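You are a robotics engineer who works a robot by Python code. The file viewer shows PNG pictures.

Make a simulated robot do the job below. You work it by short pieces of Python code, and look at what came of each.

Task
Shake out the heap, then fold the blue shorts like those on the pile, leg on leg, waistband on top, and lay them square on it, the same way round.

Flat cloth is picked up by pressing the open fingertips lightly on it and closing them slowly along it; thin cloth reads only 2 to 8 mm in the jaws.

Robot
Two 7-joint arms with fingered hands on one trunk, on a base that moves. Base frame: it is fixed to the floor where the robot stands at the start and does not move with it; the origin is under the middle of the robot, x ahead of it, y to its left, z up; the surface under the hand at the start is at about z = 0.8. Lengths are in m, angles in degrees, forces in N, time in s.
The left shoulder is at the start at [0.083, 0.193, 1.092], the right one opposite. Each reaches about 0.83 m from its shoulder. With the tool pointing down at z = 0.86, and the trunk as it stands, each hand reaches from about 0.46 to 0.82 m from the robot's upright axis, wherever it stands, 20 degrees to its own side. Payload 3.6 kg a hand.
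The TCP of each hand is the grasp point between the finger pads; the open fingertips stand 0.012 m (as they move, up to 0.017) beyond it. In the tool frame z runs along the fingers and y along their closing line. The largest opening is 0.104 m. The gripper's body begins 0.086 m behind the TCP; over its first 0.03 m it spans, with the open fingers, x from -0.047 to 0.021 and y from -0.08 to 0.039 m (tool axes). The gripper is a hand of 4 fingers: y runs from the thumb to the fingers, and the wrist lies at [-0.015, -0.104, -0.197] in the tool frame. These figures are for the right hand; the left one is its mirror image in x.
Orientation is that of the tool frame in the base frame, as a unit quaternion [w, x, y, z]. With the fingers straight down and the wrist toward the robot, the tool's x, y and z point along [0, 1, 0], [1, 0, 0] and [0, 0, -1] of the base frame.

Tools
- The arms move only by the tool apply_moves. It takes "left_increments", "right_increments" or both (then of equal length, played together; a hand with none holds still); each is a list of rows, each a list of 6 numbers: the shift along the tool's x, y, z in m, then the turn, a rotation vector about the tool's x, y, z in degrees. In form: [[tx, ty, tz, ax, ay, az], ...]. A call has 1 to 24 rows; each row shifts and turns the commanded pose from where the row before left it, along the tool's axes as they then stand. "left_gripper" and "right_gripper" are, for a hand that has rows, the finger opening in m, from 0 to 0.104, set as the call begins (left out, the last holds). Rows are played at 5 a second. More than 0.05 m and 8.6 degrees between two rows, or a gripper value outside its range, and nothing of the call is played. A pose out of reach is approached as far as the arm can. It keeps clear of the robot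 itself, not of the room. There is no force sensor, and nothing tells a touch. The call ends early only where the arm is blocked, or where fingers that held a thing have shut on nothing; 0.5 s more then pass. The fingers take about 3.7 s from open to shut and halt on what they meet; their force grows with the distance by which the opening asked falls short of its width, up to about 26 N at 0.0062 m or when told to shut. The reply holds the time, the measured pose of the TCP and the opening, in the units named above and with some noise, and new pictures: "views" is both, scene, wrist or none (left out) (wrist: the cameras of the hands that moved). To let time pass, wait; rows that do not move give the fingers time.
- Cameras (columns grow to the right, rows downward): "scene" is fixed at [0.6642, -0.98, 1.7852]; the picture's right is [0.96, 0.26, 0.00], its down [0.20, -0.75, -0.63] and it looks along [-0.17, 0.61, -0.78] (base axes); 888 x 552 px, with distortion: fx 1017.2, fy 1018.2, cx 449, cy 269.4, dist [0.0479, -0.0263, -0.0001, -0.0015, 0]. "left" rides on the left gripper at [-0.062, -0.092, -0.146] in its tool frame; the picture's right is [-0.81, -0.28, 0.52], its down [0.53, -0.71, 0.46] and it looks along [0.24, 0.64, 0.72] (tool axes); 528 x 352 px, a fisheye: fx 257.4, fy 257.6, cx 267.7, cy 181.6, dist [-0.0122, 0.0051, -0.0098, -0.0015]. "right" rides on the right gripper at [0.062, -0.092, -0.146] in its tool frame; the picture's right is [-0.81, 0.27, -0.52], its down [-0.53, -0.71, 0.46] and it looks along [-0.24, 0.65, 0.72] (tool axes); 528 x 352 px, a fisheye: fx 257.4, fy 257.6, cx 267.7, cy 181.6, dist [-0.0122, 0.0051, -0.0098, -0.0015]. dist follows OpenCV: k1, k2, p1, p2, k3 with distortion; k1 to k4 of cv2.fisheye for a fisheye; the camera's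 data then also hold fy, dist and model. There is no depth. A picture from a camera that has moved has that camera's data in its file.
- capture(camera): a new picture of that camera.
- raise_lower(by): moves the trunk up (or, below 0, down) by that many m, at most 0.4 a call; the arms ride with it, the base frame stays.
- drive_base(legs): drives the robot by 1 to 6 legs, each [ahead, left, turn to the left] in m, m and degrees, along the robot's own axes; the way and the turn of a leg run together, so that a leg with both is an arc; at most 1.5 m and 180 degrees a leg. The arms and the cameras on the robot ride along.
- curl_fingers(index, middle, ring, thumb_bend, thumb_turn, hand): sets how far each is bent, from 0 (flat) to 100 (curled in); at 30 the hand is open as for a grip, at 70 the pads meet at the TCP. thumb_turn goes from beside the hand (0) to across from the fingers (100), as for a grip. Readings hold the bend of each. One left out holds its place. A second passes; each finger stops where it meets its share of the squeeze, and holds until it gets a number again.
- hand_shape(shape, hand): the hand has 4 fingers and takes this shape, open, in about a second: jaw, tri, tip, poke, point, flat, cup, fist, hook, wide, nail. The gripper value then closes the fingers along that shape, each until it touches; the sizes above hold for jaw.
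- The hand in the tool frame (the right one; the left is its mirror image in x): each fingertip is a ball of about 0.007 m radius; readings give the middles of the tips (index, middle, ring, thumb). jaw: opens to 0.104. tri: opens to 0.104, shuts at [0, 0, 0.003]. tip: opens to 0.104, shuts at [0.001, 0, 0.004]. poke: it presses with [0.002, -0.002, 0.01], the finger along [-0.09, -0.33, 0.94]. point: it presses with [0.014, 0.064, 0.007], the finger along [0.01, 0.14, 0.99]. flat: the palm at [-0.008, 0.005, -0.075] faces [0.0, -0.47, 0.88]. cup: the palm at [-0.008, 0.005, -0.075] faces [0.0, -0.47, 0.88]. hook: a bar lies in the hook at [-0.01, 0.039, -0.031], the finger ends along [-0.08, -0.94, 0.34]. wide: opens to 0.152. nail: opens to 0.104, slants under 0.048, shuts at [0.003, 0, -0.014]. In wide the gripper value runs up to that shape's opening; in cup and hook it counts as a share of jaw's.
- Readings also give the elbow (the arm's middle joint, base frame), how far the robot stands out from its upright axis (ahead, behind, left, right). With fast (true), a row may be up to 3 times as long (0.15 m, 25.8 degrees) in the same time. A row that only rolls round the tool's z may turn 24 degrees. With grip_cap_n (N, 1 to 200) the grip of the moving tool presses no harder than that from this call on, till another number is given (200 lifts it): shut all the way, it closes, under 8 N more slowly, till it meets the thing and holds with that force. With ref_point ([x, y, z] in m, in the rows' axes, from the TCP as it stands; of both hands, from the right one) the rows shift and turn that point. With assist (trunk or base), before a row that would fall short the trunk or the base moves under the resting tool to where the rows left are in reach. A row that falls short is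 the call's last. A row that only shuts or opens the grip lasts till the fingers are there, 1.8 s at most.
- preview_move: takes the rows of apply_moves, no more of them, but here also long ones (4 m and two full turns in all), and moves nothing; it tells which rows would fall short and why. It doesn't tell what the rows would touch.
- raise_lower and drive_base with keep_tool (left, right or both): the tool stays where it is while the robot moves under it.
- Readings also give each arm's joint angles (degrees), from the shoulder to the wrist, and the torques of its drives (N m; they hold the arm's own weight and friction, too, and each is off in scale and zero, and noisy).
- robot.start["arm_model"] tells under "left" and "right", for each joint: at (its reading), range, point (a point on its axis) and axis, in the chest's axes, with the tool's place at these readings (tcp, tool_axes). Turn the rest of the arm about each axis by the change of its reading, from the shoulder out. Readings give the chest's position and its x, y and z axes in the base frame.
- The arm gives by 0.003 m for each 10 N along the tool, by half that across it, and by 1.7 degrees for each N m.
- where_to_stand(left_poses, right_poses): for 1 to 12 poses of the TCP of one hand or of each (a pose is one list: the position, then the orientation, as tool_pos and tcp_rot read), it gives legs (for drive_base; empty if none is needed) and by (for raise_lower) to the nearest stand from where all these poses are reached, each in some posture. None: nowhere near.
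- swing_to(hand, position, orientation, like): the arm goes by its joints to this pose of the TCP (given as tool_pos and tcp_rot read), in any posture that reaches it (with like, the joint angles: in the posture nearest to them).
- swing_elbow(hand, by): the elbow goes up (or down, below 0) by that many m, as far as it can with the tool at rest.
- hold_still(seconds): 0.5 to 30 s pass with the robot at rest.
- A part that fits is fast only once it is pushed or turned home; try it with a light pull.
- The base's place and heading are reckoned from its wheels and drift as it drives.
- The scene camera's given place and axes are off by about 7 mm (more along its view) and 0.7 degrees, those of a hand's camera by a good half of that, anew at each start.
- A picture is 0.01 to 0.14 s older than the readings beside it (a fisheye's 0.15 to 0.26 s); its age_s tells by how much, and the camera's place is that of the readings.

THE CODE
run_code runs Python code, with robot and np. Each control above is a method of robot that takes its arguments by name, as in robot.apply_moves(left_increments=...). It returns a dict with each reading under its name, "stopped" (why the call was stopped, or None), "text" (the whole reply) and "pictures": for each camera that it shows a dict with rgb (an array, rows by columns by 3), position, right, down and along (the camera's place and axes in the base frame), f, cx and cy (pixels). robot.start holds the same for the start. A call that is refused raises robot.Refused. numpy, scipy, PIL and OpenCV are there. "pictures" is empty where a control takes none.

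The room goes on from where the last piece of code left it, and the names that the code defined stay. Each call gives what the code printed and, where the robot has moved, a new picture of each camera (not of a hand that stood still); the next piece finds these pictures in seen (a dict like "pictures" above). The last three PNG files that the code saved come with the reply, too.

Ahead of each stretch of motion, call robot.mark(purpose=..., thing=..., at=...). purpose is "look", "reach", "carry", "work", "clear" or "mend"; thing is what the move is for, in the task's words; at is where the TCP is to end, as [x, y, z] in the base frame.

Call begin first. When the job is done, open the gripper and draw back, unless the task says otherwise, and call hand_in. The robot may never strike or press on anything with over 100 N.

Request:
begin()

```text
The code runs in /workdir/runs/start0.
time: 0.0
left_tool_pos: [0.4754, -0.0936, 1.0405]
left_tcp_rot: [0.0, 0.707, 0.707, 0.0]
left_gripper_width: 0.1037
left_shape: jaw
left_bend: [30.0, 30.0, 30.0, 30.0, 97.0]
left_fingertips: [[-0.0056, 0.0581, 0.0033], [0.0108, 0.0587, 0.0043], [0.028, 0.0605, -0.0007], [-0.0005, -0.0594, 0.0021]]
left_joint angles: [143.4, 8.3, -83.3, 102.5, 74.6, -97.4, 92.2]
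left_joint torques: [14.36, 2.05, 5.69, -1.82, -0.72, -0.02, 0.11]
left_elbow: [0.375, 0.209, 1.204]
right_tool_pos: [0.3961, -0.4258, 1.0791]
right_tcp_rot: [0.001, 0.707, 0.708, -0.001]
right_gripper_width: 0.1037
right_shape: jaw
right_bend: [30.0, 30.0, 30.0, 30.0, 97.0]
right_fingertips: [[0.0057, 0.0577, 0.003], [-0.0115, 0.0593, 0.0038], [-0.0283, 0.0587, 0.0006], [-0.0001, -0.0587, 0.0025]]
right_joint angles: [16.1, 83.0, 61.3, 114.9, 89.2, -98.1, 18.8]
right_joint torques: [3.88, 13.24, 5.72, -0.95, -0.01, 0.78, 0.03]
right_elbow: [0.093, -0.505, 1.076]
trunk travel left (down, up): [-0.323, 0.213]
robot x, y, heading: [-0.0008, -0.0035, 0.2]
stands out: [0.55, 0.28, 0.26, 0.57]
chest position: [0.0663, 0.0, 1.1029]
chest axes: [[0.8378, 0.0, -0.546], [0.0, 1.0, 0.0], [0.546, 0.0, 0.8378]]
at 0 s; pictures: scene, right, left
```

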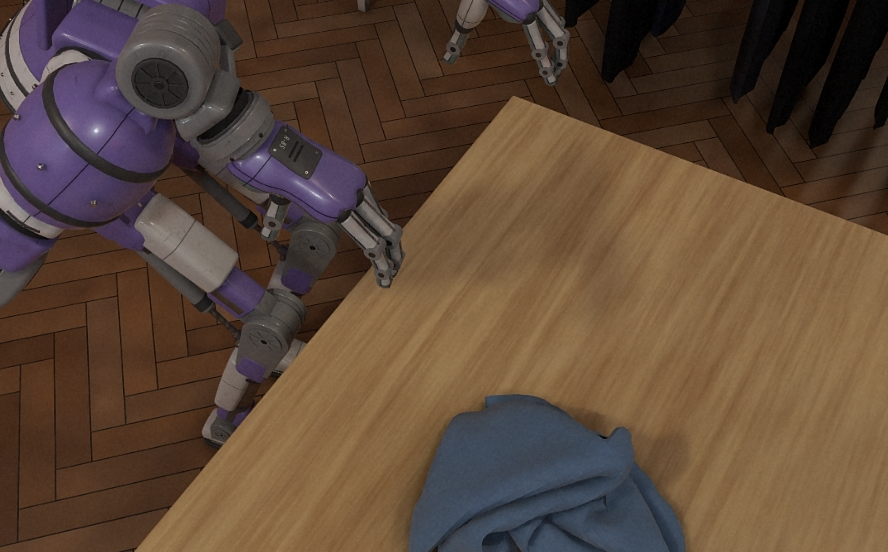

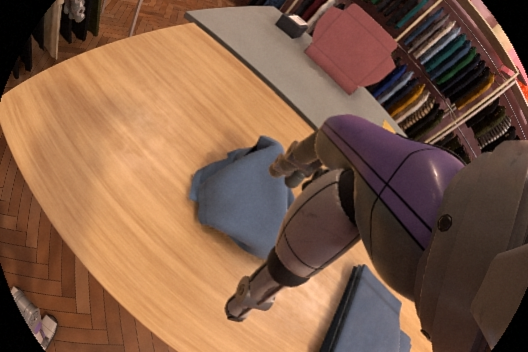

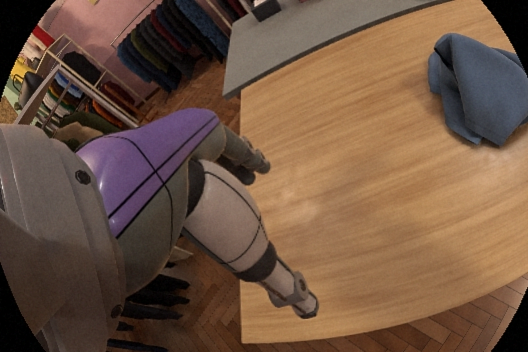

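```python
import numpy as np, cv2, json
from PIL import Image
print(robot.start.keys())
for k,v in robot.start['pictures'].items():
    print(k,{a:(b if a!='rgb' else b.shape) for a,b in v.items()})
print(robot.start['arm_model'])
print([m for m in dir(robot) if not m.startswith('_')])
for k,v in robot.start['pictures'].items():
    Image.fromarray(v['rgb']).resize((v['rgb'].shape[1]*2,v['rgb'].shape[0]*2),Image.LANCZOS).save(f's_{k}.png')
```

```text
dict_keys(['stopped', 'text', 'time', 'left_tool_pos', 'left_tcp_rot', 'left_gripper_width', 'left_shape', 'left_bend', 'left_fingertips', 'left_joint angles', 'left_joint torques', 'left_elbow', 'right_tool_pos', 'right_tcp_rot', 'right_gripper_width', 'right_shape', 'right_bend', 'right_fingertips', 'right_joint angles', 'right_joint torques', 'right_elbow', 'trunk travel left (down, up)', 'robot x, y, heading', 'stands out', 'chest position', 'chest axes', 'pictures', 'arm_model'])
scene {'position': array([ 0.6642, -0.98  ,  1.7852]), 'right': array([0.9648, 0.2628, 0.    ]), 'down': array([ 0.2038, -0.7482, -0.6314]), 'along': array([-0.1659,  0.6092, -0.7755]), 'f': 1017.2, 'cx': 449.0, 'cy': 269.4, 'fy': 1018.2, 'dist': array([ 0.0479, -0.0263, -0.0001, -0.0015,  0.    ]), 'model': 'radial', 'age_s': 0.041, 'rgb': (552, 888, 3)}
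right {'position': array([ 0.304 , -0.364 ,  1.2247]), 'right': array([ 0.2754, -0.8097,  0.5182]), 'down': array([-0.7117, -0.534 , -0.4563]), 'along': array([ 0.6462, -0.2431, -0.7234]), 'f': 257.4, 'cx': 267.7, 'cy': 181.6, 'fy': 257.6, 'dist': array([-0.0122,  0.0051, -0.0098, -0.0015]), 'model': 'fisheye', 'age_s': 0.215, 'rgb': (352, 528, 3)}
left {'position': array([ 0.3831, -0.1564,  1.1871]), 'right': array([-0.2747, -0.81  , -0.5181]), 'down': array([-0.7128,  0.5332, -0.4556]), 'along': array([ 0.6453,  0.2442, -0.7239]), 'f': 257.4, 'cx': 267.7, 'cy': 181.6, 'fy': 257.6, 'dist': array([-0.0122,  0.0051, -0.0098, -0.0015]), 'model': 'fisheye', 'age_s': 0.207, 'rgb': (352, 528, 3)}
{'left': {'at': [143.38, 8.31, -83.31, 102.52, 74.64, -97.43, 92.23], 'range': [[-66.0, 170.0], [-23.0, 147.0], [-147.0, 147.0], [2.0, 144.0], [-164.0, 164.0], [-115.0, 115.0], [-172.0, 172.0]], 'point': [[0.02, 0.1246, 0.0], [0.02, 0.1926, 0.0], [0.0752, 0.2061, 0.0743], [0.2039, 0.209, 0.2532], [0.2082, 0.1156, 0.2777], [0.1816, -0.0784, 0.2793], [0.2333, -0.0784, 0.2605]], 'axis': [[0.0, -1.0, 0.0], [-0.8026, 0.0, 0.5966], [-0.5903, -0.1445, -0.7941], [0.8071, -0.1152, -0.579], [0.1357, 0.9907, -0.0081], [-0.3403, 0.039, -0.9395], [-0.9402, 0.0009, 0.3406]], 'slides': [False, False, False, False, False, False, False], 'tcp': [0.3768, -0.0936, 0.171], 'tool_axes': [[0.0009, 1.0, -0.0003], [0.8378, -0.0006, 0.5459], [0.5459, -0.0007, -0.8378]]}, 'right': {'at': [16.07, 83.02, 61.31, 114.87, 89.19, -98.11, 18.79], 'range': [[-66.0, 170.0], [-23.0, 147.0], [-147.0, 147.0], [2.0, 144.0], [-164.0, 164.0], [-115.0, 115.0], [-172.0, 172.0]], 'point': [[0.02, -0.1246, 0.0], [0.02, -0.1926, 0.0], [0.0231, -0.2855, -0.0109], [0.0369, -0.5054, -0.0082], [0.0576, -0.5034, 0.0862], [0.094, -0.4406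, 0.2681], [0.1457, -0.4407, 0.2494]], 'axis': [[0.0, -1.0, 0.0], [-0.9609, 0.0, -0.2769], [0.0337, -0.9926, -0.1169], [-0.9749, -0.0584, 0.215], [0.1857, 0.3206, 0.9288], [0.1094, -0.9461, 0.3047], [0.9405, -0.0006, -0.3397]], 'slides': [False, False, False, False, False, False, False], 'tcp': [0.2893, -0.4258, 0.16], 'tool_axes': [[-0.0001, 1.0, -0.0019], [0.8373, 0.0011, 0.5467], [0.5467, -0.0016, -0.8373]]}}
['Refused', 'start']
at 0 s; pictures: s_scene.png, s_right.png, s_left.png
```

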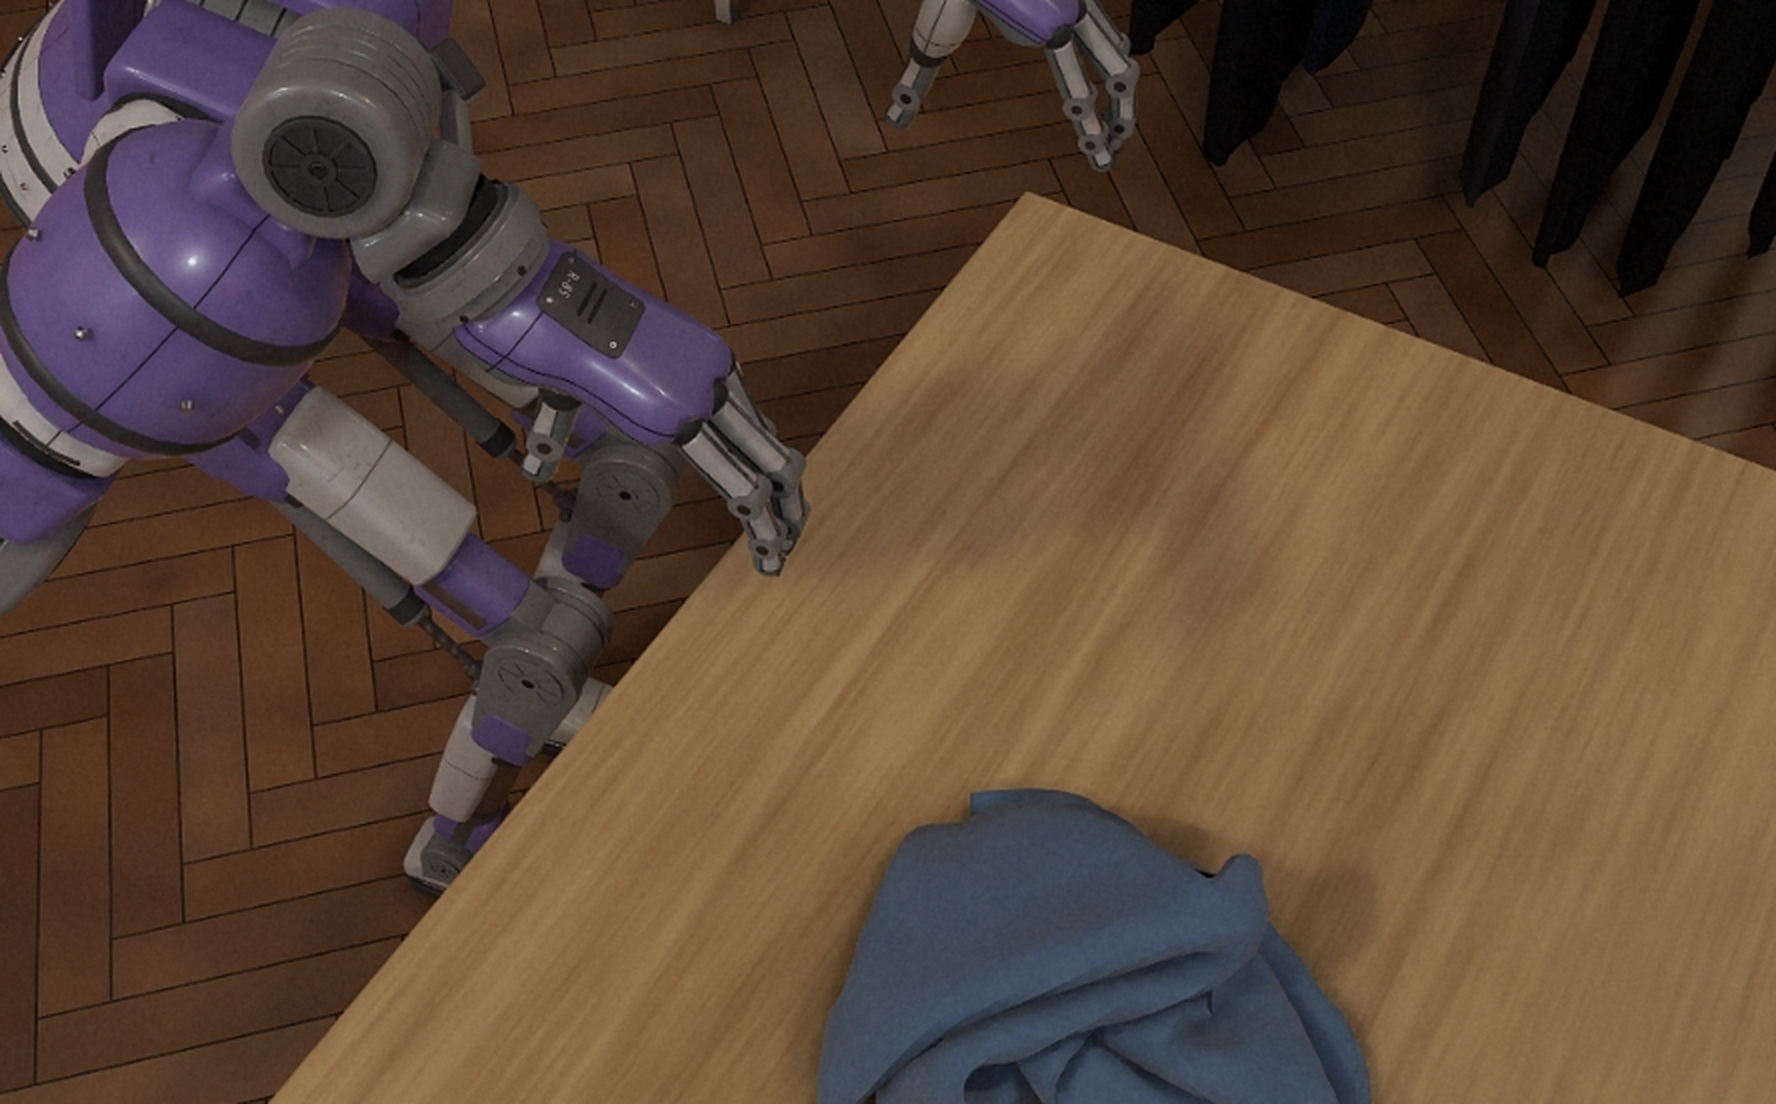

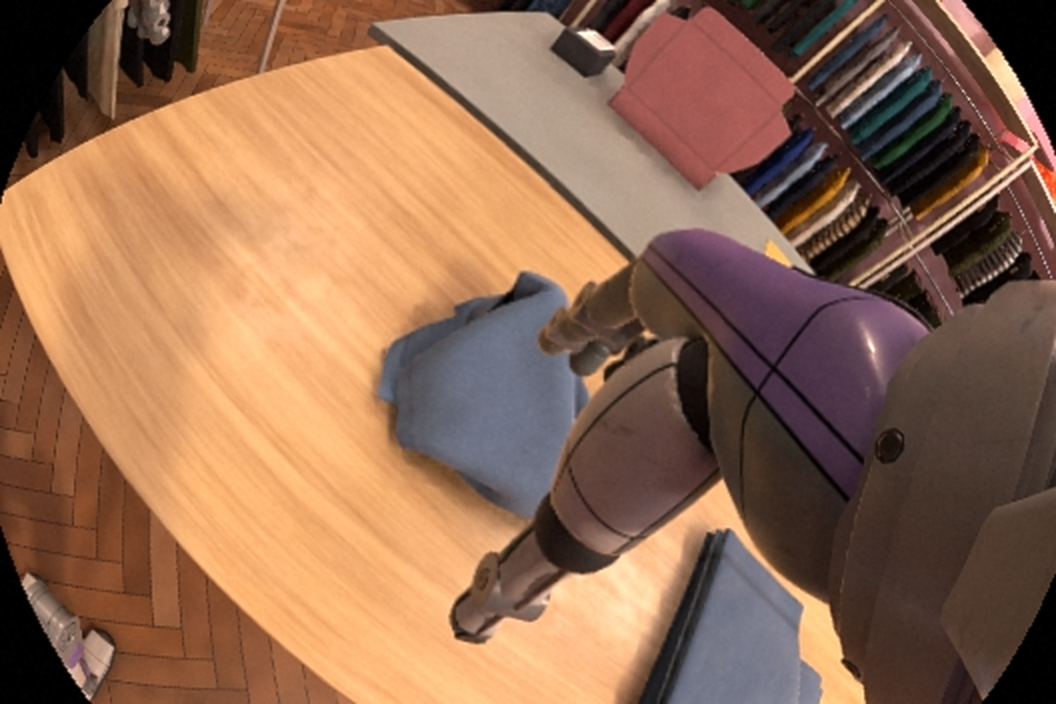

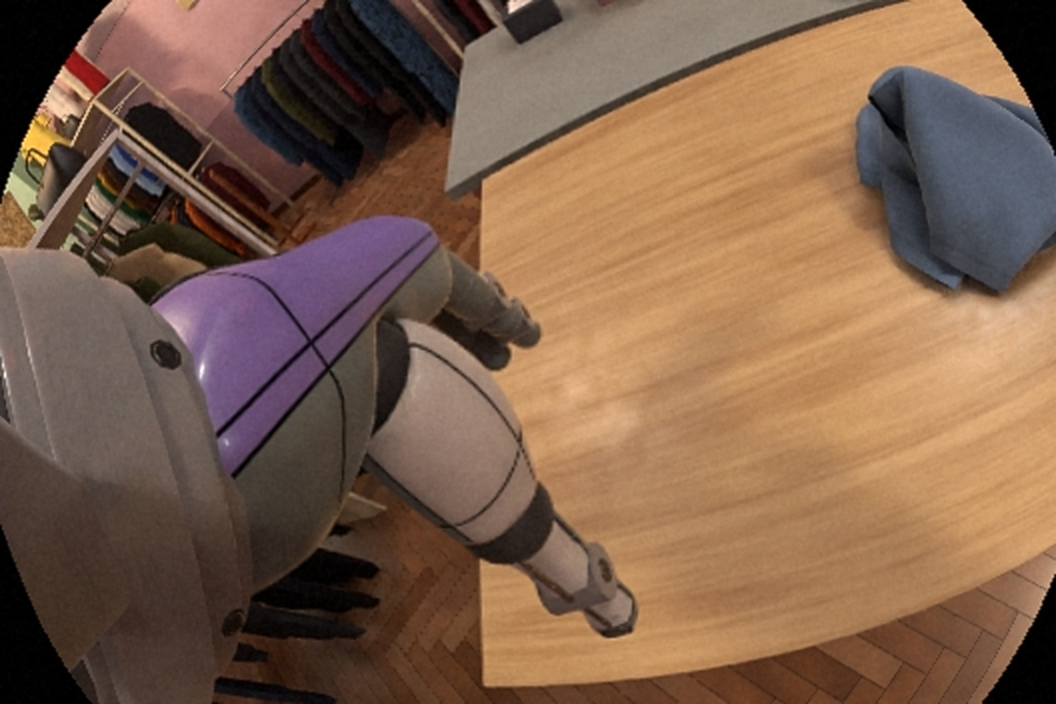

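```python
from scipy.spatial.transform import Rotation as Rot
from PIL import ImageDraw
def proj(c,P):
    P=np.asarray(P,float); d=P-c['position']
    x=d@c['right']; y=d@c['down']; z=d@c['along']
    k=c['dist']
    if c['model']=='fisheye':
        r=np.hypot(x,y); th=np.arctan2(r,z)
        td=th*(1+k[0]*th**2+k[1]*th**4+k[2]*th**6+k[3]*th**8)
        s=td/np.maximum(r,1e-9)
        u=c['f']*x*s+c['cx']; v=c['fy']*y*s+c['cy']
        bad=th>1.25
    else:
        a=x/z;b=y/z;r2=a*a+b*b
        rad=1+k[0]*r2+k[1]*r2*r2+k[4]*r2**3
        u=c['f']*(a*rad+2*k[2]*a*b+k[3]*(r2+2*a*a))+c['cx']
        v=c['fy']*(b*rad+k[2]*(r2+2*b*b)+2*k[3]*a*b)+c['cy']
        bad=(z<0.01)|(r2>0.6)
    u=np.where(bad,-1000,u);v=np.where(bad,-1000,v)
    return np.stack([u,v],-1)
def ray(c,u,v):
    K=np.array([[c['f'],0,c['cx']],[0,c['fy'],c['cy']],[0,0,1]])
    p=np.array([[[u,v]]],float)
    if c['model']=='fisheye':
        a=(u-c['cx'])/c['f']; b=(v-c['cy'])/c['fy']; td=np.hypot(a,b); k=c['dist']; th=td
        for i in range(30):
            th=td/(1+k[0]*th**2+k[1]*th**4+k[2]*th**6+k[3]*th**8)
        d=np.array([a/max(td,1e-9)*np.sin(th),b/max(td,1e-9)*np.sin(th),np.cos(th)])
    else:
        q=cv2.undistortPoints(p,K,np.array(c['dist']))[0,0]; d=np.array([q[0],q[1],1])
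    d=d[0]*c['right']+d[1]*c['down']+d[2]*c['along']
    return d/np.linalg.norm(d)
def onz(c,u,v,z=0.8):
    d=ray(c,u,v); t=(z-c['position'][2])/d[2]; return c['position']+t*d
def tri(obs):
    A=np.zeros((3,3));b=np.zeros(3)
    for c,u,v in obs:
        d=ray(c,u,v);M=np.eye(3)-np.outer(d,d);A+=M;b+=M@c['position']
    P=np.linalg.solve(A,b)
    return P,[np.round(proj(c,P)-[u,v],1) for c,u,v in obs]
def top(c,z=0.8,xr=(0.1,1.3),yr=(-1.2,0.4),s=700,grid=0.1,gain=1.0):
    # picture: up=+x, left=+y
    W=int((yr[1]-yr[0])*s);H=int((xr[1]-xr[0])*s)
    uu,vv=np.meshgrid(np.arange(W),np.arange(H))
    P=np.stack([xr[1]-vv/s,yr[1]-uu/s,np.full(uu.shape,z)],-1)
    q=proj(c,P).astype(np.float32)
    im=cv2.remap(np.ascontiguousarray(c['rgb']),q[...,0],q[...,1],cv2.INTER_CUBIC)
    im=np.clip(im.astype(float)*gain,0,255).astype(np.uint8)
    I=Image.fromarray(im);D=ImageDraw.Draw(I,'RGBA')
    if grid:
        for x in np.arange(np.ceil(xr[0]/grid)*grid,xr[1],grid):
            D.line([(0,(xr[1]-x)*s),(W,(xr[1]-x)*s)],fill=(255,255,255,60));D.text((2,(xr[1]-x)*s),f'{x:.2f}',fill=(255,255,0))
        for y in np.arange(np.ceil(yr[0]/grid)*grid,yr[1],grid):
            D.line([((yr[1]-y)*s,0),((yr[1]-y)*s,H)],fill=(255,255,255,60));D.text(((yr[1]-y)*s,2),f'{y:.2f}',fill=(255,255,0))
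    return I
P0=robot.start['pictures']
for k in P0: top(P0[k]).save(f't_{k}.png')
print(tri([(P0['scene'],515,96),(P0['left'],242.5,343)]))
print(tri([(P0['scene'],486,396),(P0['left'],476.5,145),(P0['right'],188,198)]))
```

```text
(array([0.45210918, 0.14940921, 0.77644725]), [array([-3.7,  3.2]), array([-3.4, -1.6])])
(array([ 0.53767056, -0.37892084,  0.81025282]), [array([-5.1, -1.8]), array([-3.8,  1.4]), array([3.8, 0.5])])
at 0 s; pictures: t_scene.png, t_right.png, t_left.png
```

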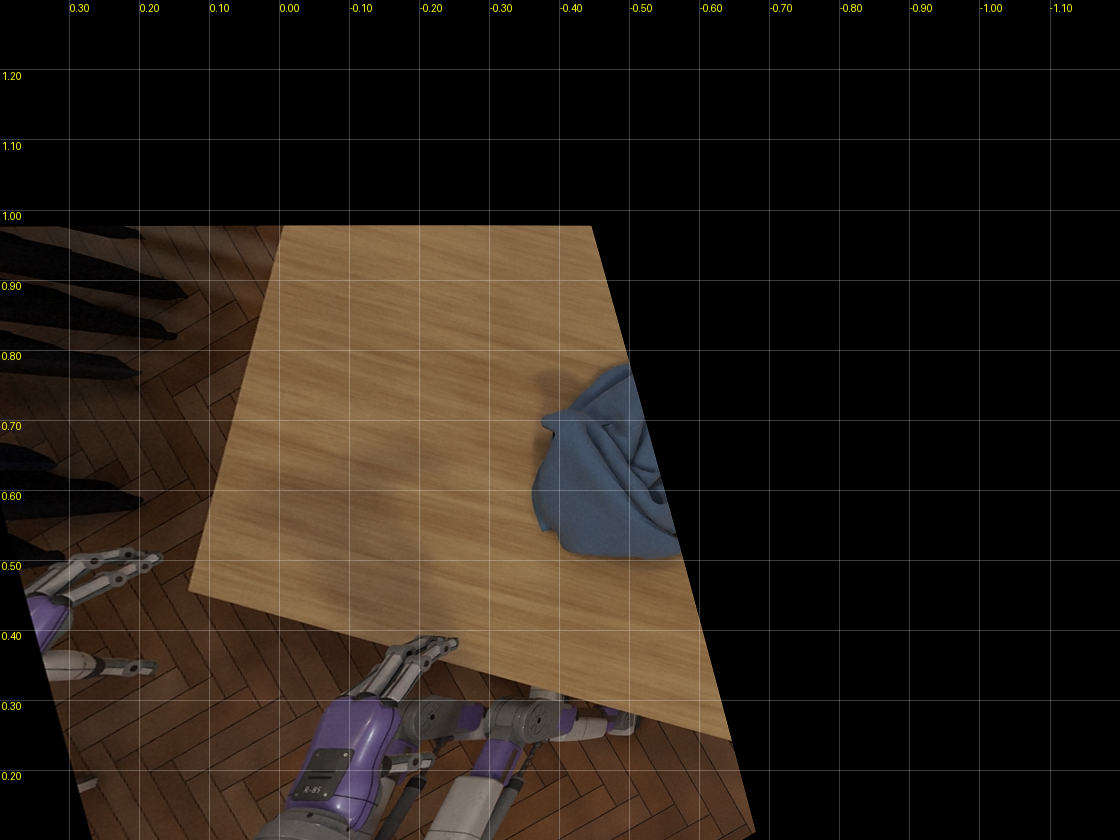

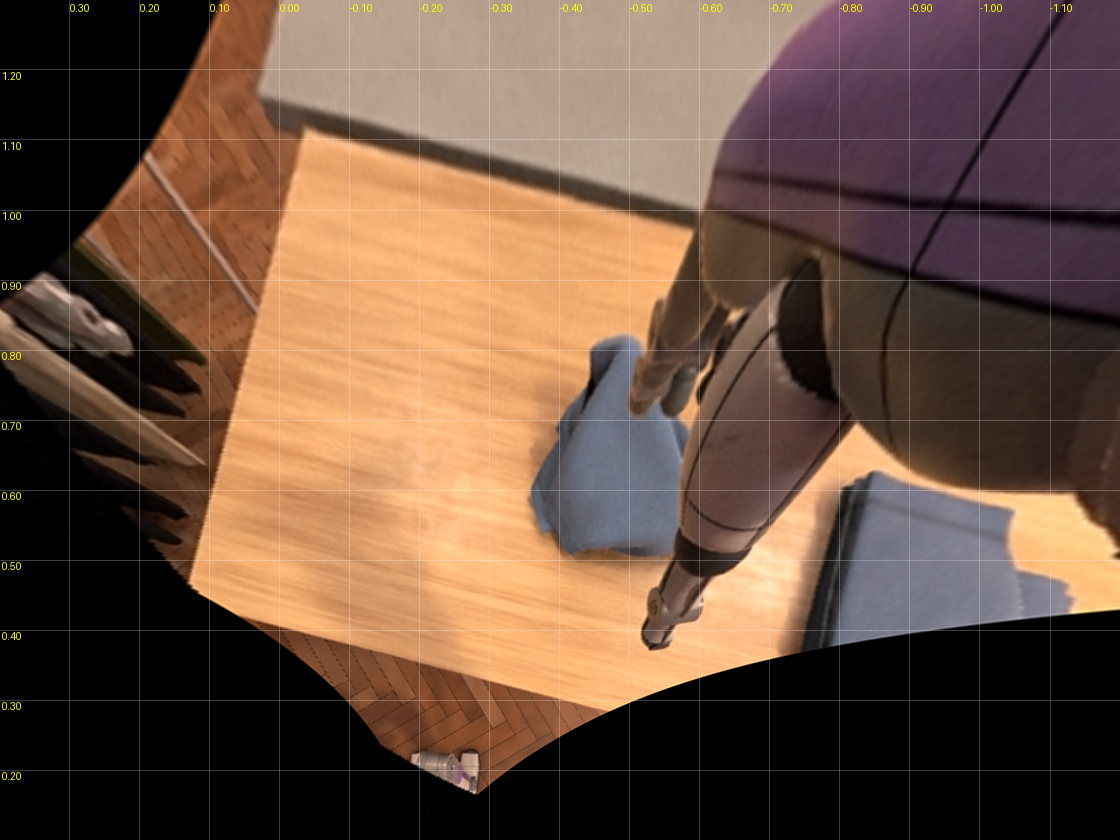

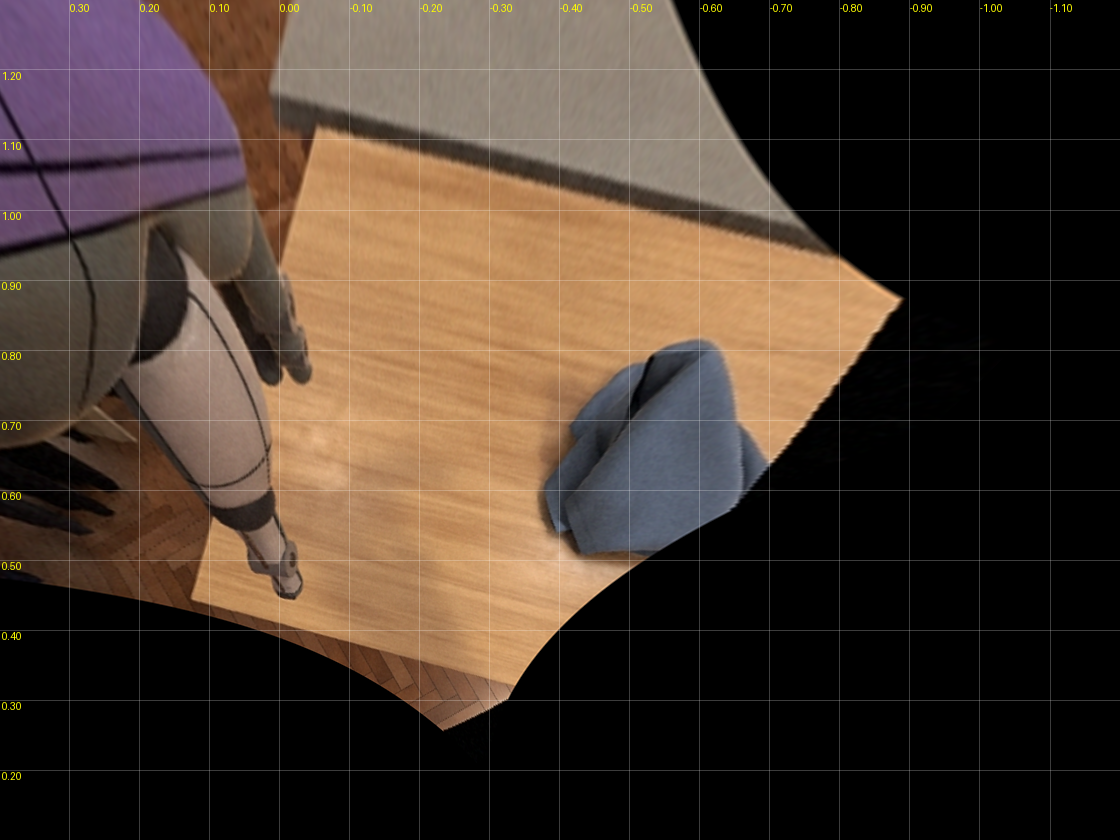

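```python
def avg(cam,n=6):
    cs=[robot.capture(camera=cam)['pictures'][cam] for i in range(n)]
    c=dict(cs[-1]); c['rgb']=np.mean([x['rgb'].astype(float) for x in cs],0).round().astype(np.uint8)
    return c
def zoom(c,box,s=4,gain=1.0,gamma=1.0):
    im=c['rgb'][box[1]:box[3],box[0]:box[2]].astype(float)/255
    im=np.clip(im*gain,0,1)**gamma
    I=Image.fromarray((im*255).astype(np.uint8)).resize(((box[2]-box[0])*s,(box[3]-box[1])*s),Image.BICUBIC)
    return I
A0={k:avg(k) for k in ['scene','left','right']}
zoom(A0['scene'],(390,380,710,552),4,1.9).save('a.png')
zoom(A0['left'],(410,20,528,160),7,1.5).save('b.png')
zoom(A0['right'],(180,120,440,352),4,1.3).save('c.png')
print(robot.capture(camera='scene')['text'])
```

```text
taken
at 0 s; pictures: a.png, b.png, c.png
```

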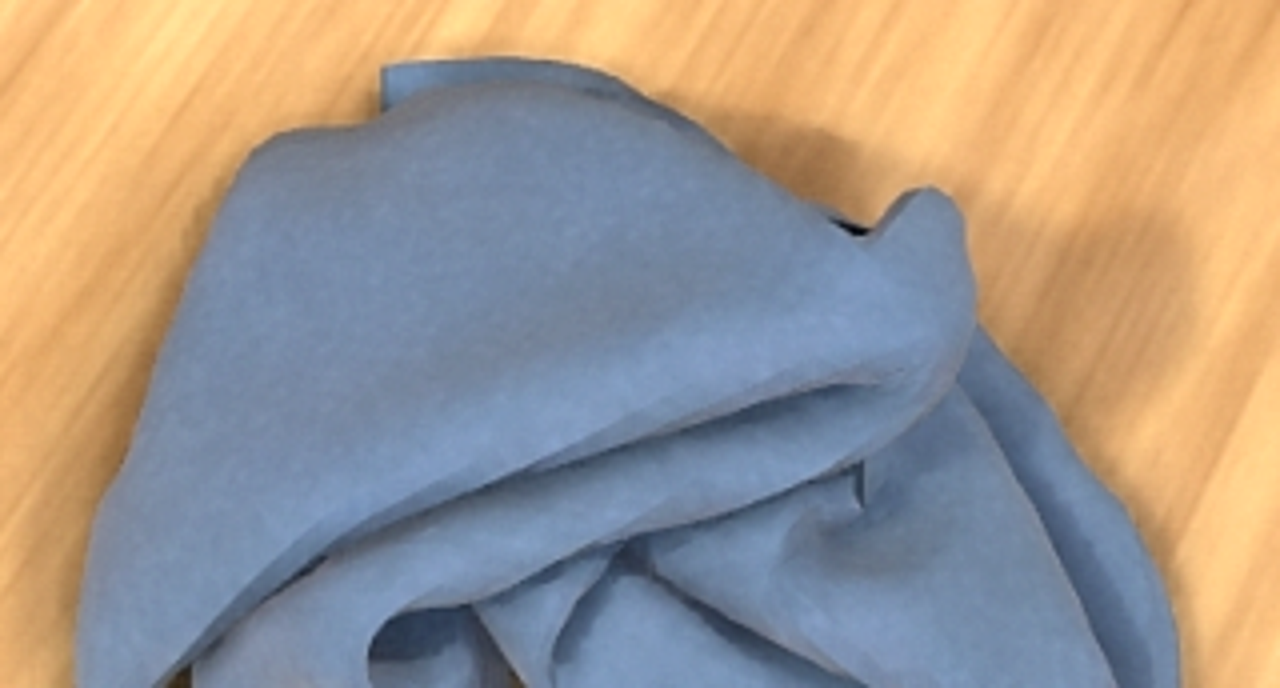

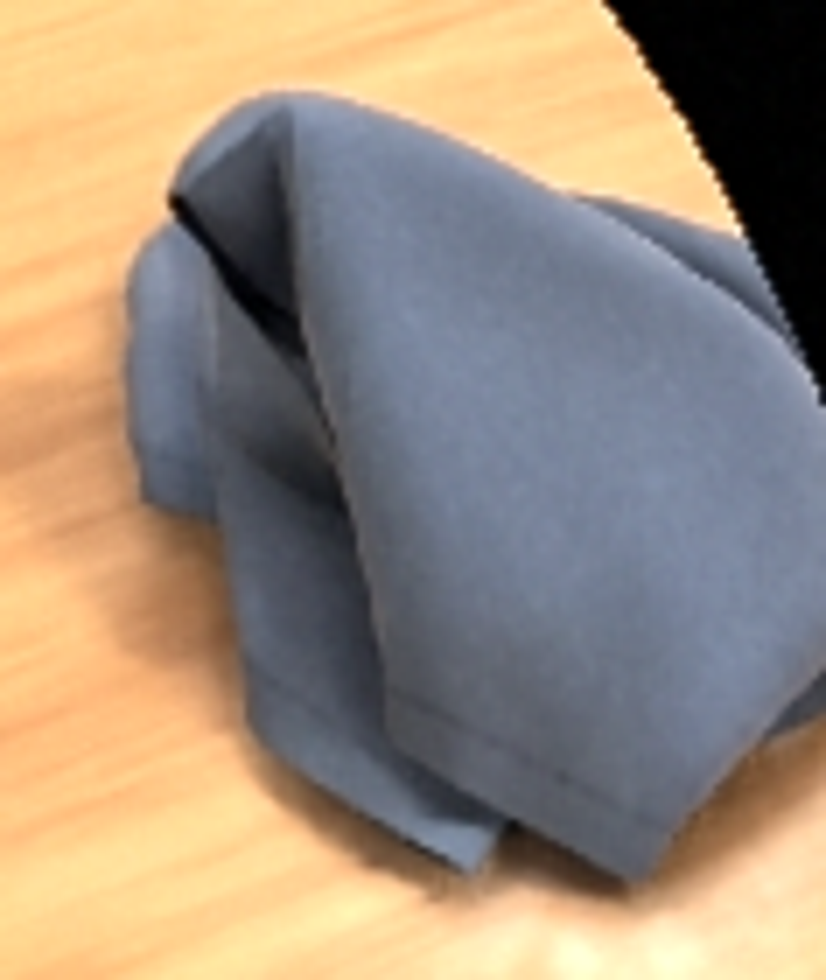

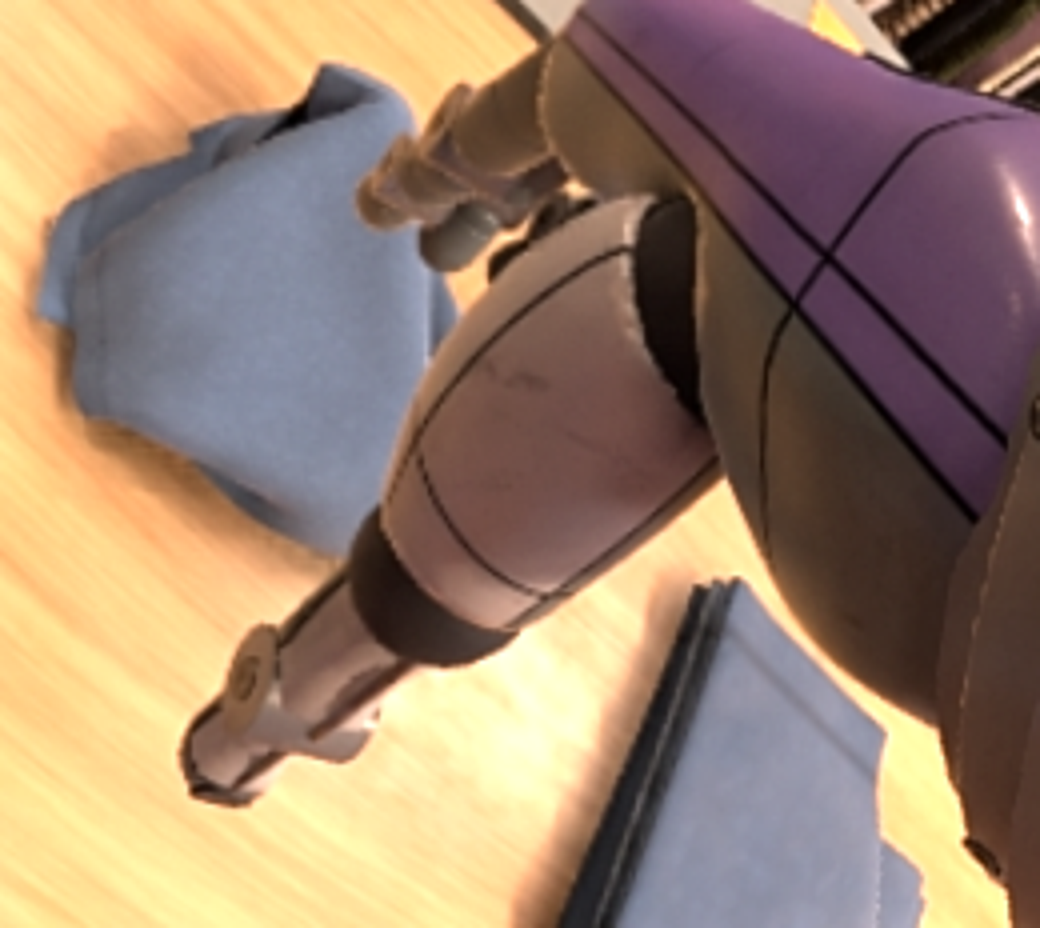

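```python
TH=np.radians(-15.2)
RT=Rot.from_euler('z',TH).as_matrix()   # table frame -> base frame
def B(p): return RT@np.asarray(p,float)
def T(p): return RT.T@np.asarray(p,float)
def camT(c):
    d=dict(c)
    for k in ['position','right','down','along']: d[k]=RT.T@c[k]
    return d
S=dict(robot.start)
def upd(r,show=True):
    for k,v in r.items():
        if k not in('pictures',): S[k]=v
    if show: status(r)
    return r
def q2R(q): return Rot.from_quat([q[1],q[2],q[3],q[0]]).as_matrix()
def R2q(R):
    q=Rot.from_matrix(R).as_quat(); return [float(q[3]),float(q[0]),float(q[1]),float(q[2])]
def status(r=None):
    print('t',S['time'],'stopped',S['stopped'],'base',S['robot x, y, heading'],'chest',S['chest position'],'trunk',S['trunk travel left (down, up)'])
    for h in['left','right']:
        R=RT.T@q2R(S[h+'_tcp_rot'])
        print(' ',h,'T pos',np.round(T(S[h+'_tool_pos']),3),'y',np.round(R[:,1],2),'z',np.round(R[:,2],2),'w',S[h+'_gripper_width'],'q',S[h+'_joint angles'])
robot.mark(purpose='reach',thing='the heap (blue shorts)',at=[0.41,-0.45,1.04])
r=upd(robot.drive_base(legs=[[0.03,-0.235,-15.4]]))
print(r['text'])
```

```text
t 2.8 stopped None base [-0.0039, -0.2314, -15.8] chest [0.0603, -0.2515, 1.1029] trunk [-0.323, 0.213]
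  left T pos [ 0.532 -0.325  1.041] y [ 1.   -0.01  0.  ] z [ 0. -0. -1.] w 0.1037 q [143.4, 8.3, -83.3, 102.5, 74.6, -97.4, 92.2]
  right T pos [ 0.449 -0.656  1.079] y [ 1.   -0.01  0.  ] z [ 0. -0. -1.] w 0.1037 q [16.1, 83.0, 61.3, 114.9, 89.2, -98.1, 18.8]
time: 2.8
left_tool_pos: [0.4285, -0.4527, 1.0407]
left_tcp_rot: [0.001, 0.798, 0.603, -0.001]
left_gripper_width: 0.1037
left_shape: jaw
left_bend: [30.0, 30.0, 30.0, 30.0, 97.0]
left_fingertips: [[-0.0056, 0.0581, 0.0033], [0.0108, 0.0587, 0.0043], [0.028, 0.0605, -0.0007], [-0.0005, -0.0594, 0.0021]]
left_joint angles: [143.4, 8.3, -83.3, 102.5, 74.6, -97.4, 92.2]
left_joint torques: [14.04, 2.29, 5.66, -1.47, -0.74, 0.07, 0.12]
left_elbow: [0.415, -0.135, 1.2039]
right_tool_pos: [0.2617, -0.7509, 1.0794]
right_tcp_rot: [0.001, 0.797, 0.604, 0.0]
right_gripper_width: 0.1037
right_shape: jaw
right_bend: [30.0, 30.0, 30.0, 30.0, 97.0]
right_fingertips: [[0.0057, 0.0577, 0.003], [-0.0115, 0.0593, 0.0038], [-0.0283, 0.0587, 0.0006], [-0.0001, -0.0587, 0.0025]]
right_joint angles: [16.1, 83.0, 61.3, 114.9, 89.2, -98.1, 18.8]
right_joint torques: [3.27, 13.27, 6.47, -0.96, -0.11, 0.69, 0.07]
right_elbow: [-0.052, -0.746, 1.076]
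trunk travel left (down, up): [-0.323, 0.213]
robot x, y, heading: [-0.0039, -0.2314, -15.8]
stands out: [0.55, 0.28, 0.26, 0.57]
chest position: [0.0603, -0.2515, 1.1029]
chest axes: [[0.8062, -0.2282, -0.5459], [0.272, 0.9623, -0.0006], [0.5254, -0.148, 0.8378]]
at 3 s; pictures: scene, right, left
```

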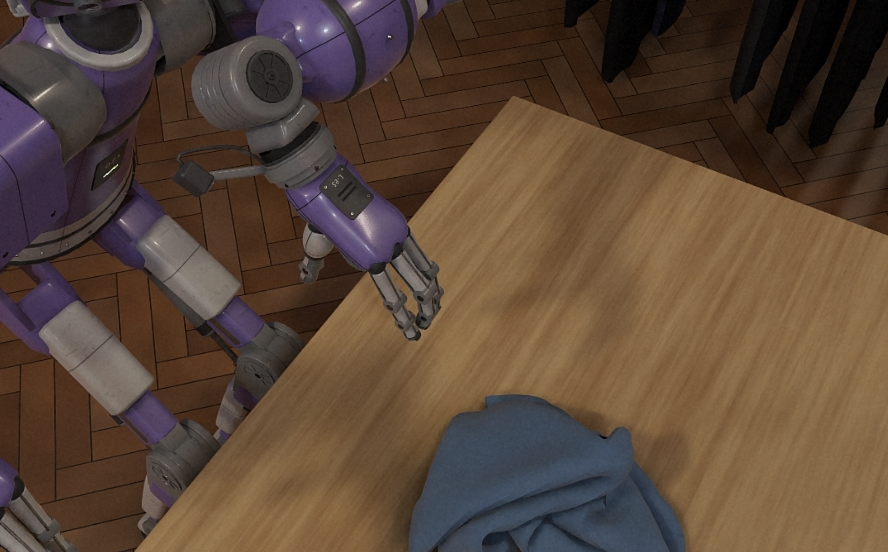

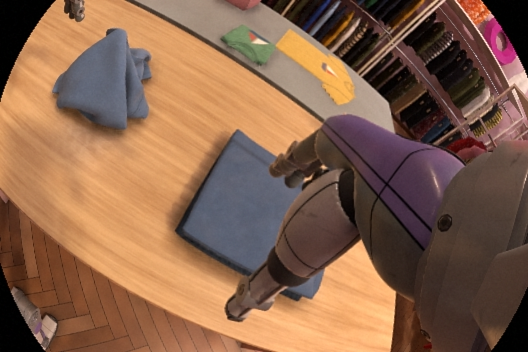

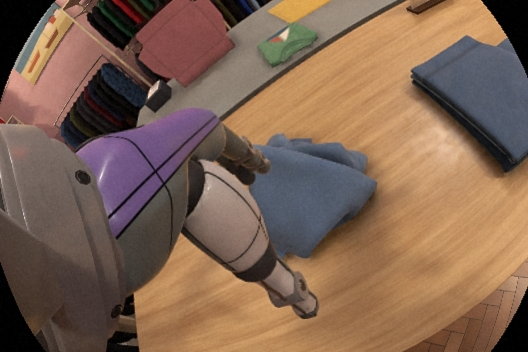

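```python
A1={k:camT(avg(k)) for k in ['scene','left','right']}
A0={k:camT(v) for k,v in A0.items()}
zoom(A1['right'],(165,115,345,315),5,1.5).save('a.png')
zoom(A1['left'],(400,0,528,190),6,1.5).save('b.png')
ims=[top(c,0.83,(0.4,1.0),(-1.15,-0.55),900,0.05,1.3) for c in [A1['right'],A1['left'],A0['right']]]
def hcat(ims):
    W=sum(i.width for i in ims);H=max(i.height for i in ims);O=Image.new('RGB',(W,H));x=0
    for i in ims:O.paste(i,(x,0));x+=i.width
    return O
hcat(ims).save('c.png')
```

```text
at 3 s; pictures: a.png, b.png, c.png
```

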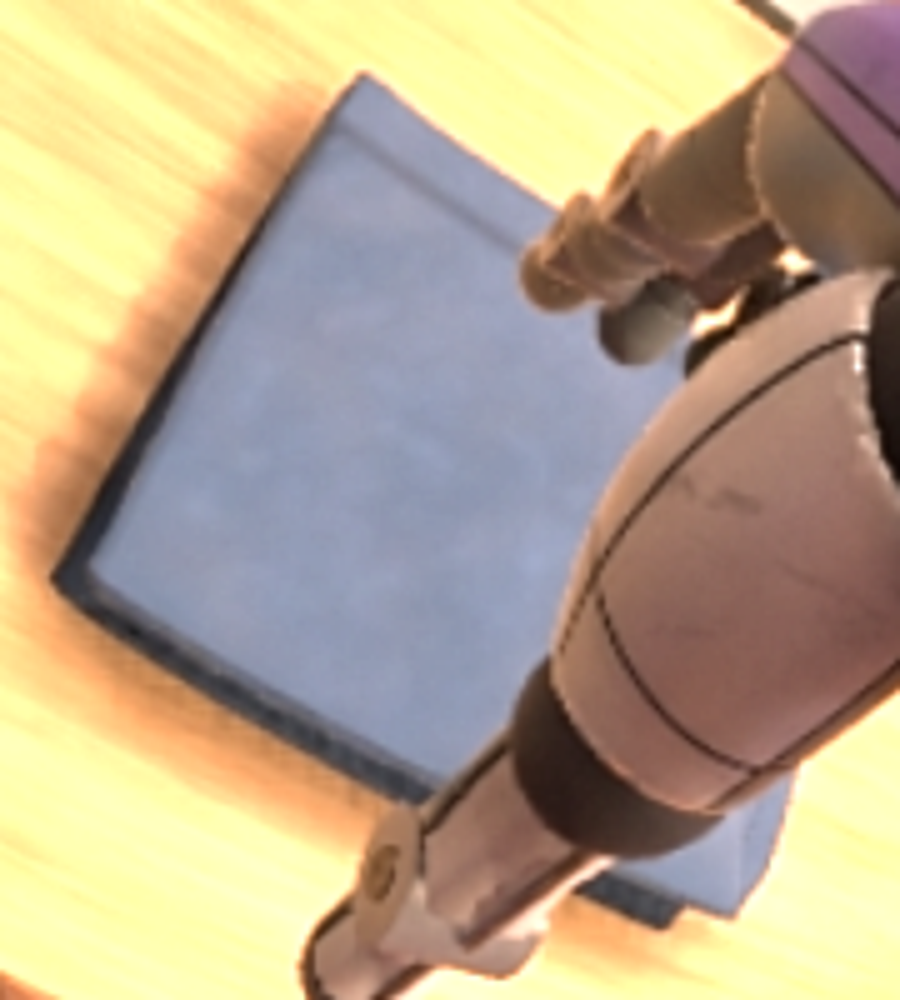

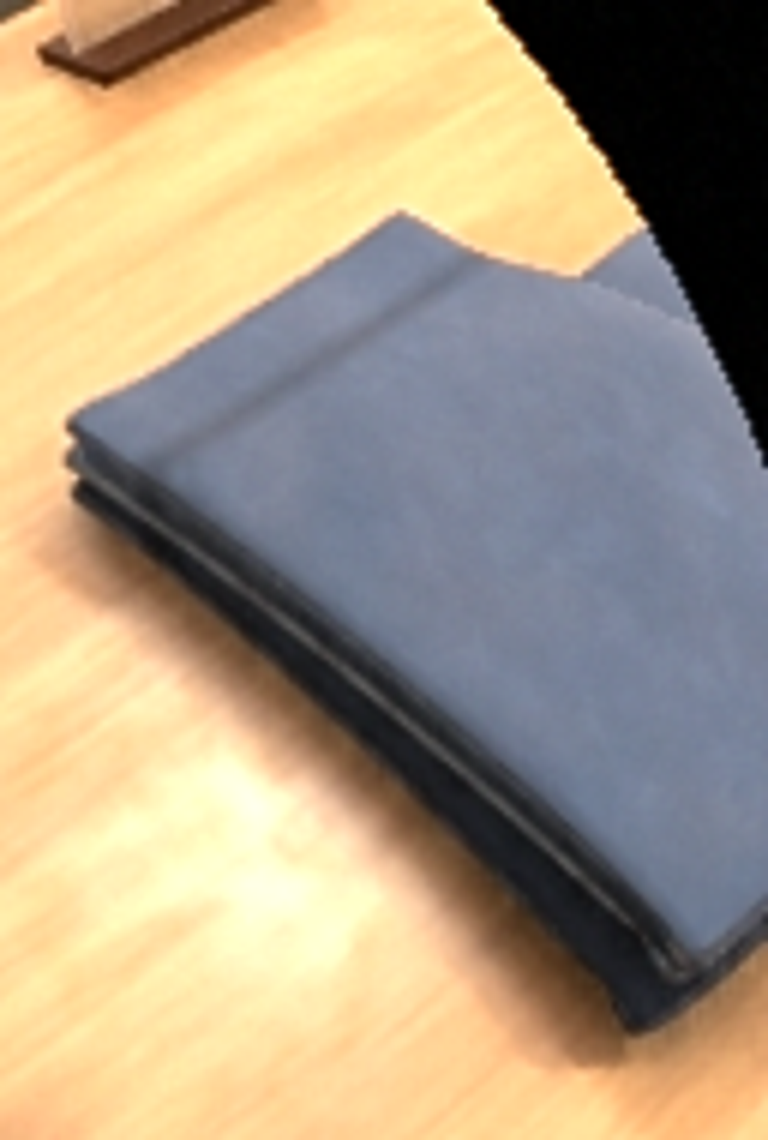

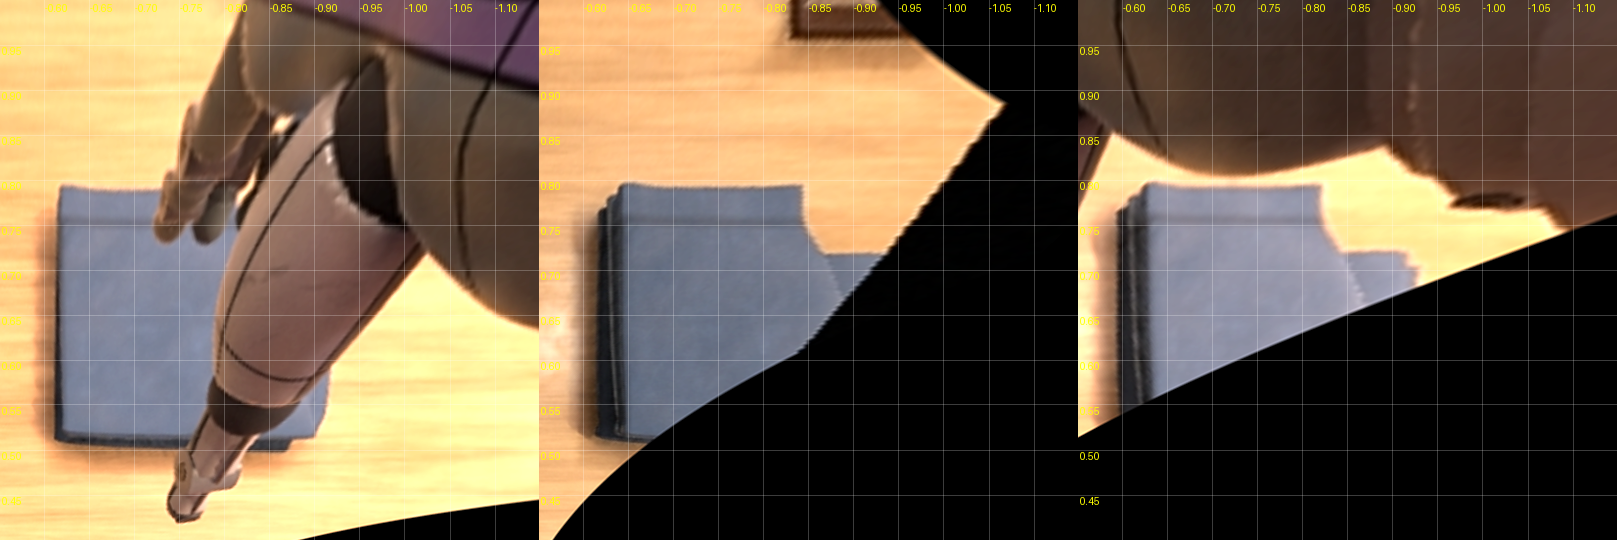

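```python
def zp(box,s,x,y): return (box[0]+(x+0.5)/s-0.5, box[1]+(y+0.5)/s-0.5)
bR=(165,115,345,315); bL=(400,0,528,190); bR0=(180,120,440,352)
R1,L1,R0,L0,SC=A1['right'],A1['left'],A0['right'],A0['left'],A1['scene']
print('far-left top',tri([(R1,*zp(bR,5,363,72)),(L1,*zp(bL,6,70,420)),(R0,*zp(bR0,4,738,578))]))
print('near-left top',tri([(R1,*zp(bR,5,92,572)),(L1,*zp(bL,6,705,955))]))
print('near-left bottom',tri([(R1,*zp(bR,5,52,580)),(L1,*zp(bL,6,635,1035))]))
print('far-right top',tri([(L1,*zp(bL,6,402,210)),(R0,*zp(bR0,4,886,735))]))
print('notch',tri([(L1,*zp(bL,6,580,275)),(R0,*zp(bR0,4,882,843))]))
zoom(R1,(40,15,170,140),8,1.4).save('a.png')
zoom(L1,(240,120,390,280),7,1.5).save('b.png')
ims=[top(c,0.80,(0.3,1.15),(-1.3,0.35),600,0.1,1.2) for c in [R1,L1]]
def vcat(ims):
    W=max(i.width for i in ims);H=sum(i.height for i in ims);O=Image.new('RGB',(W,H));x=0
    for i in ims:O.paste(i,(0,x));x+=i.height
    return O
vcat(ims).save('c.png')
```

```text
far-left top (array([ 0.77554453, -0.61798822,  0.84820348]), [array([ 1.2, -0.2]), array([-3.7,  2.9]), array([2. , 2.6])])
near-left top (array([ 0.5074051 , -0.61890805,  0.86989212]), [array([ 0.7, -0.7]), array([0.3, 1.1])])
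near-left bottom (array([ 0.51402252, -0.61141941,  0.83135107]), [array([ 0.8, -0.8]), array([0.3, 1.2])])
far-right top (array([ 1.01480502, -1.12361317,  0.61015094]), [array([-0.4, -0.3]), array([-0.2,  0.4])])
notch (array([ 0.86099401, -1.10808275,  0.65189758]), [array([-1. , -0.4]), array([-0.1,  0.9])])
at 3 s; pictures: a.png, b.png, c.png
```

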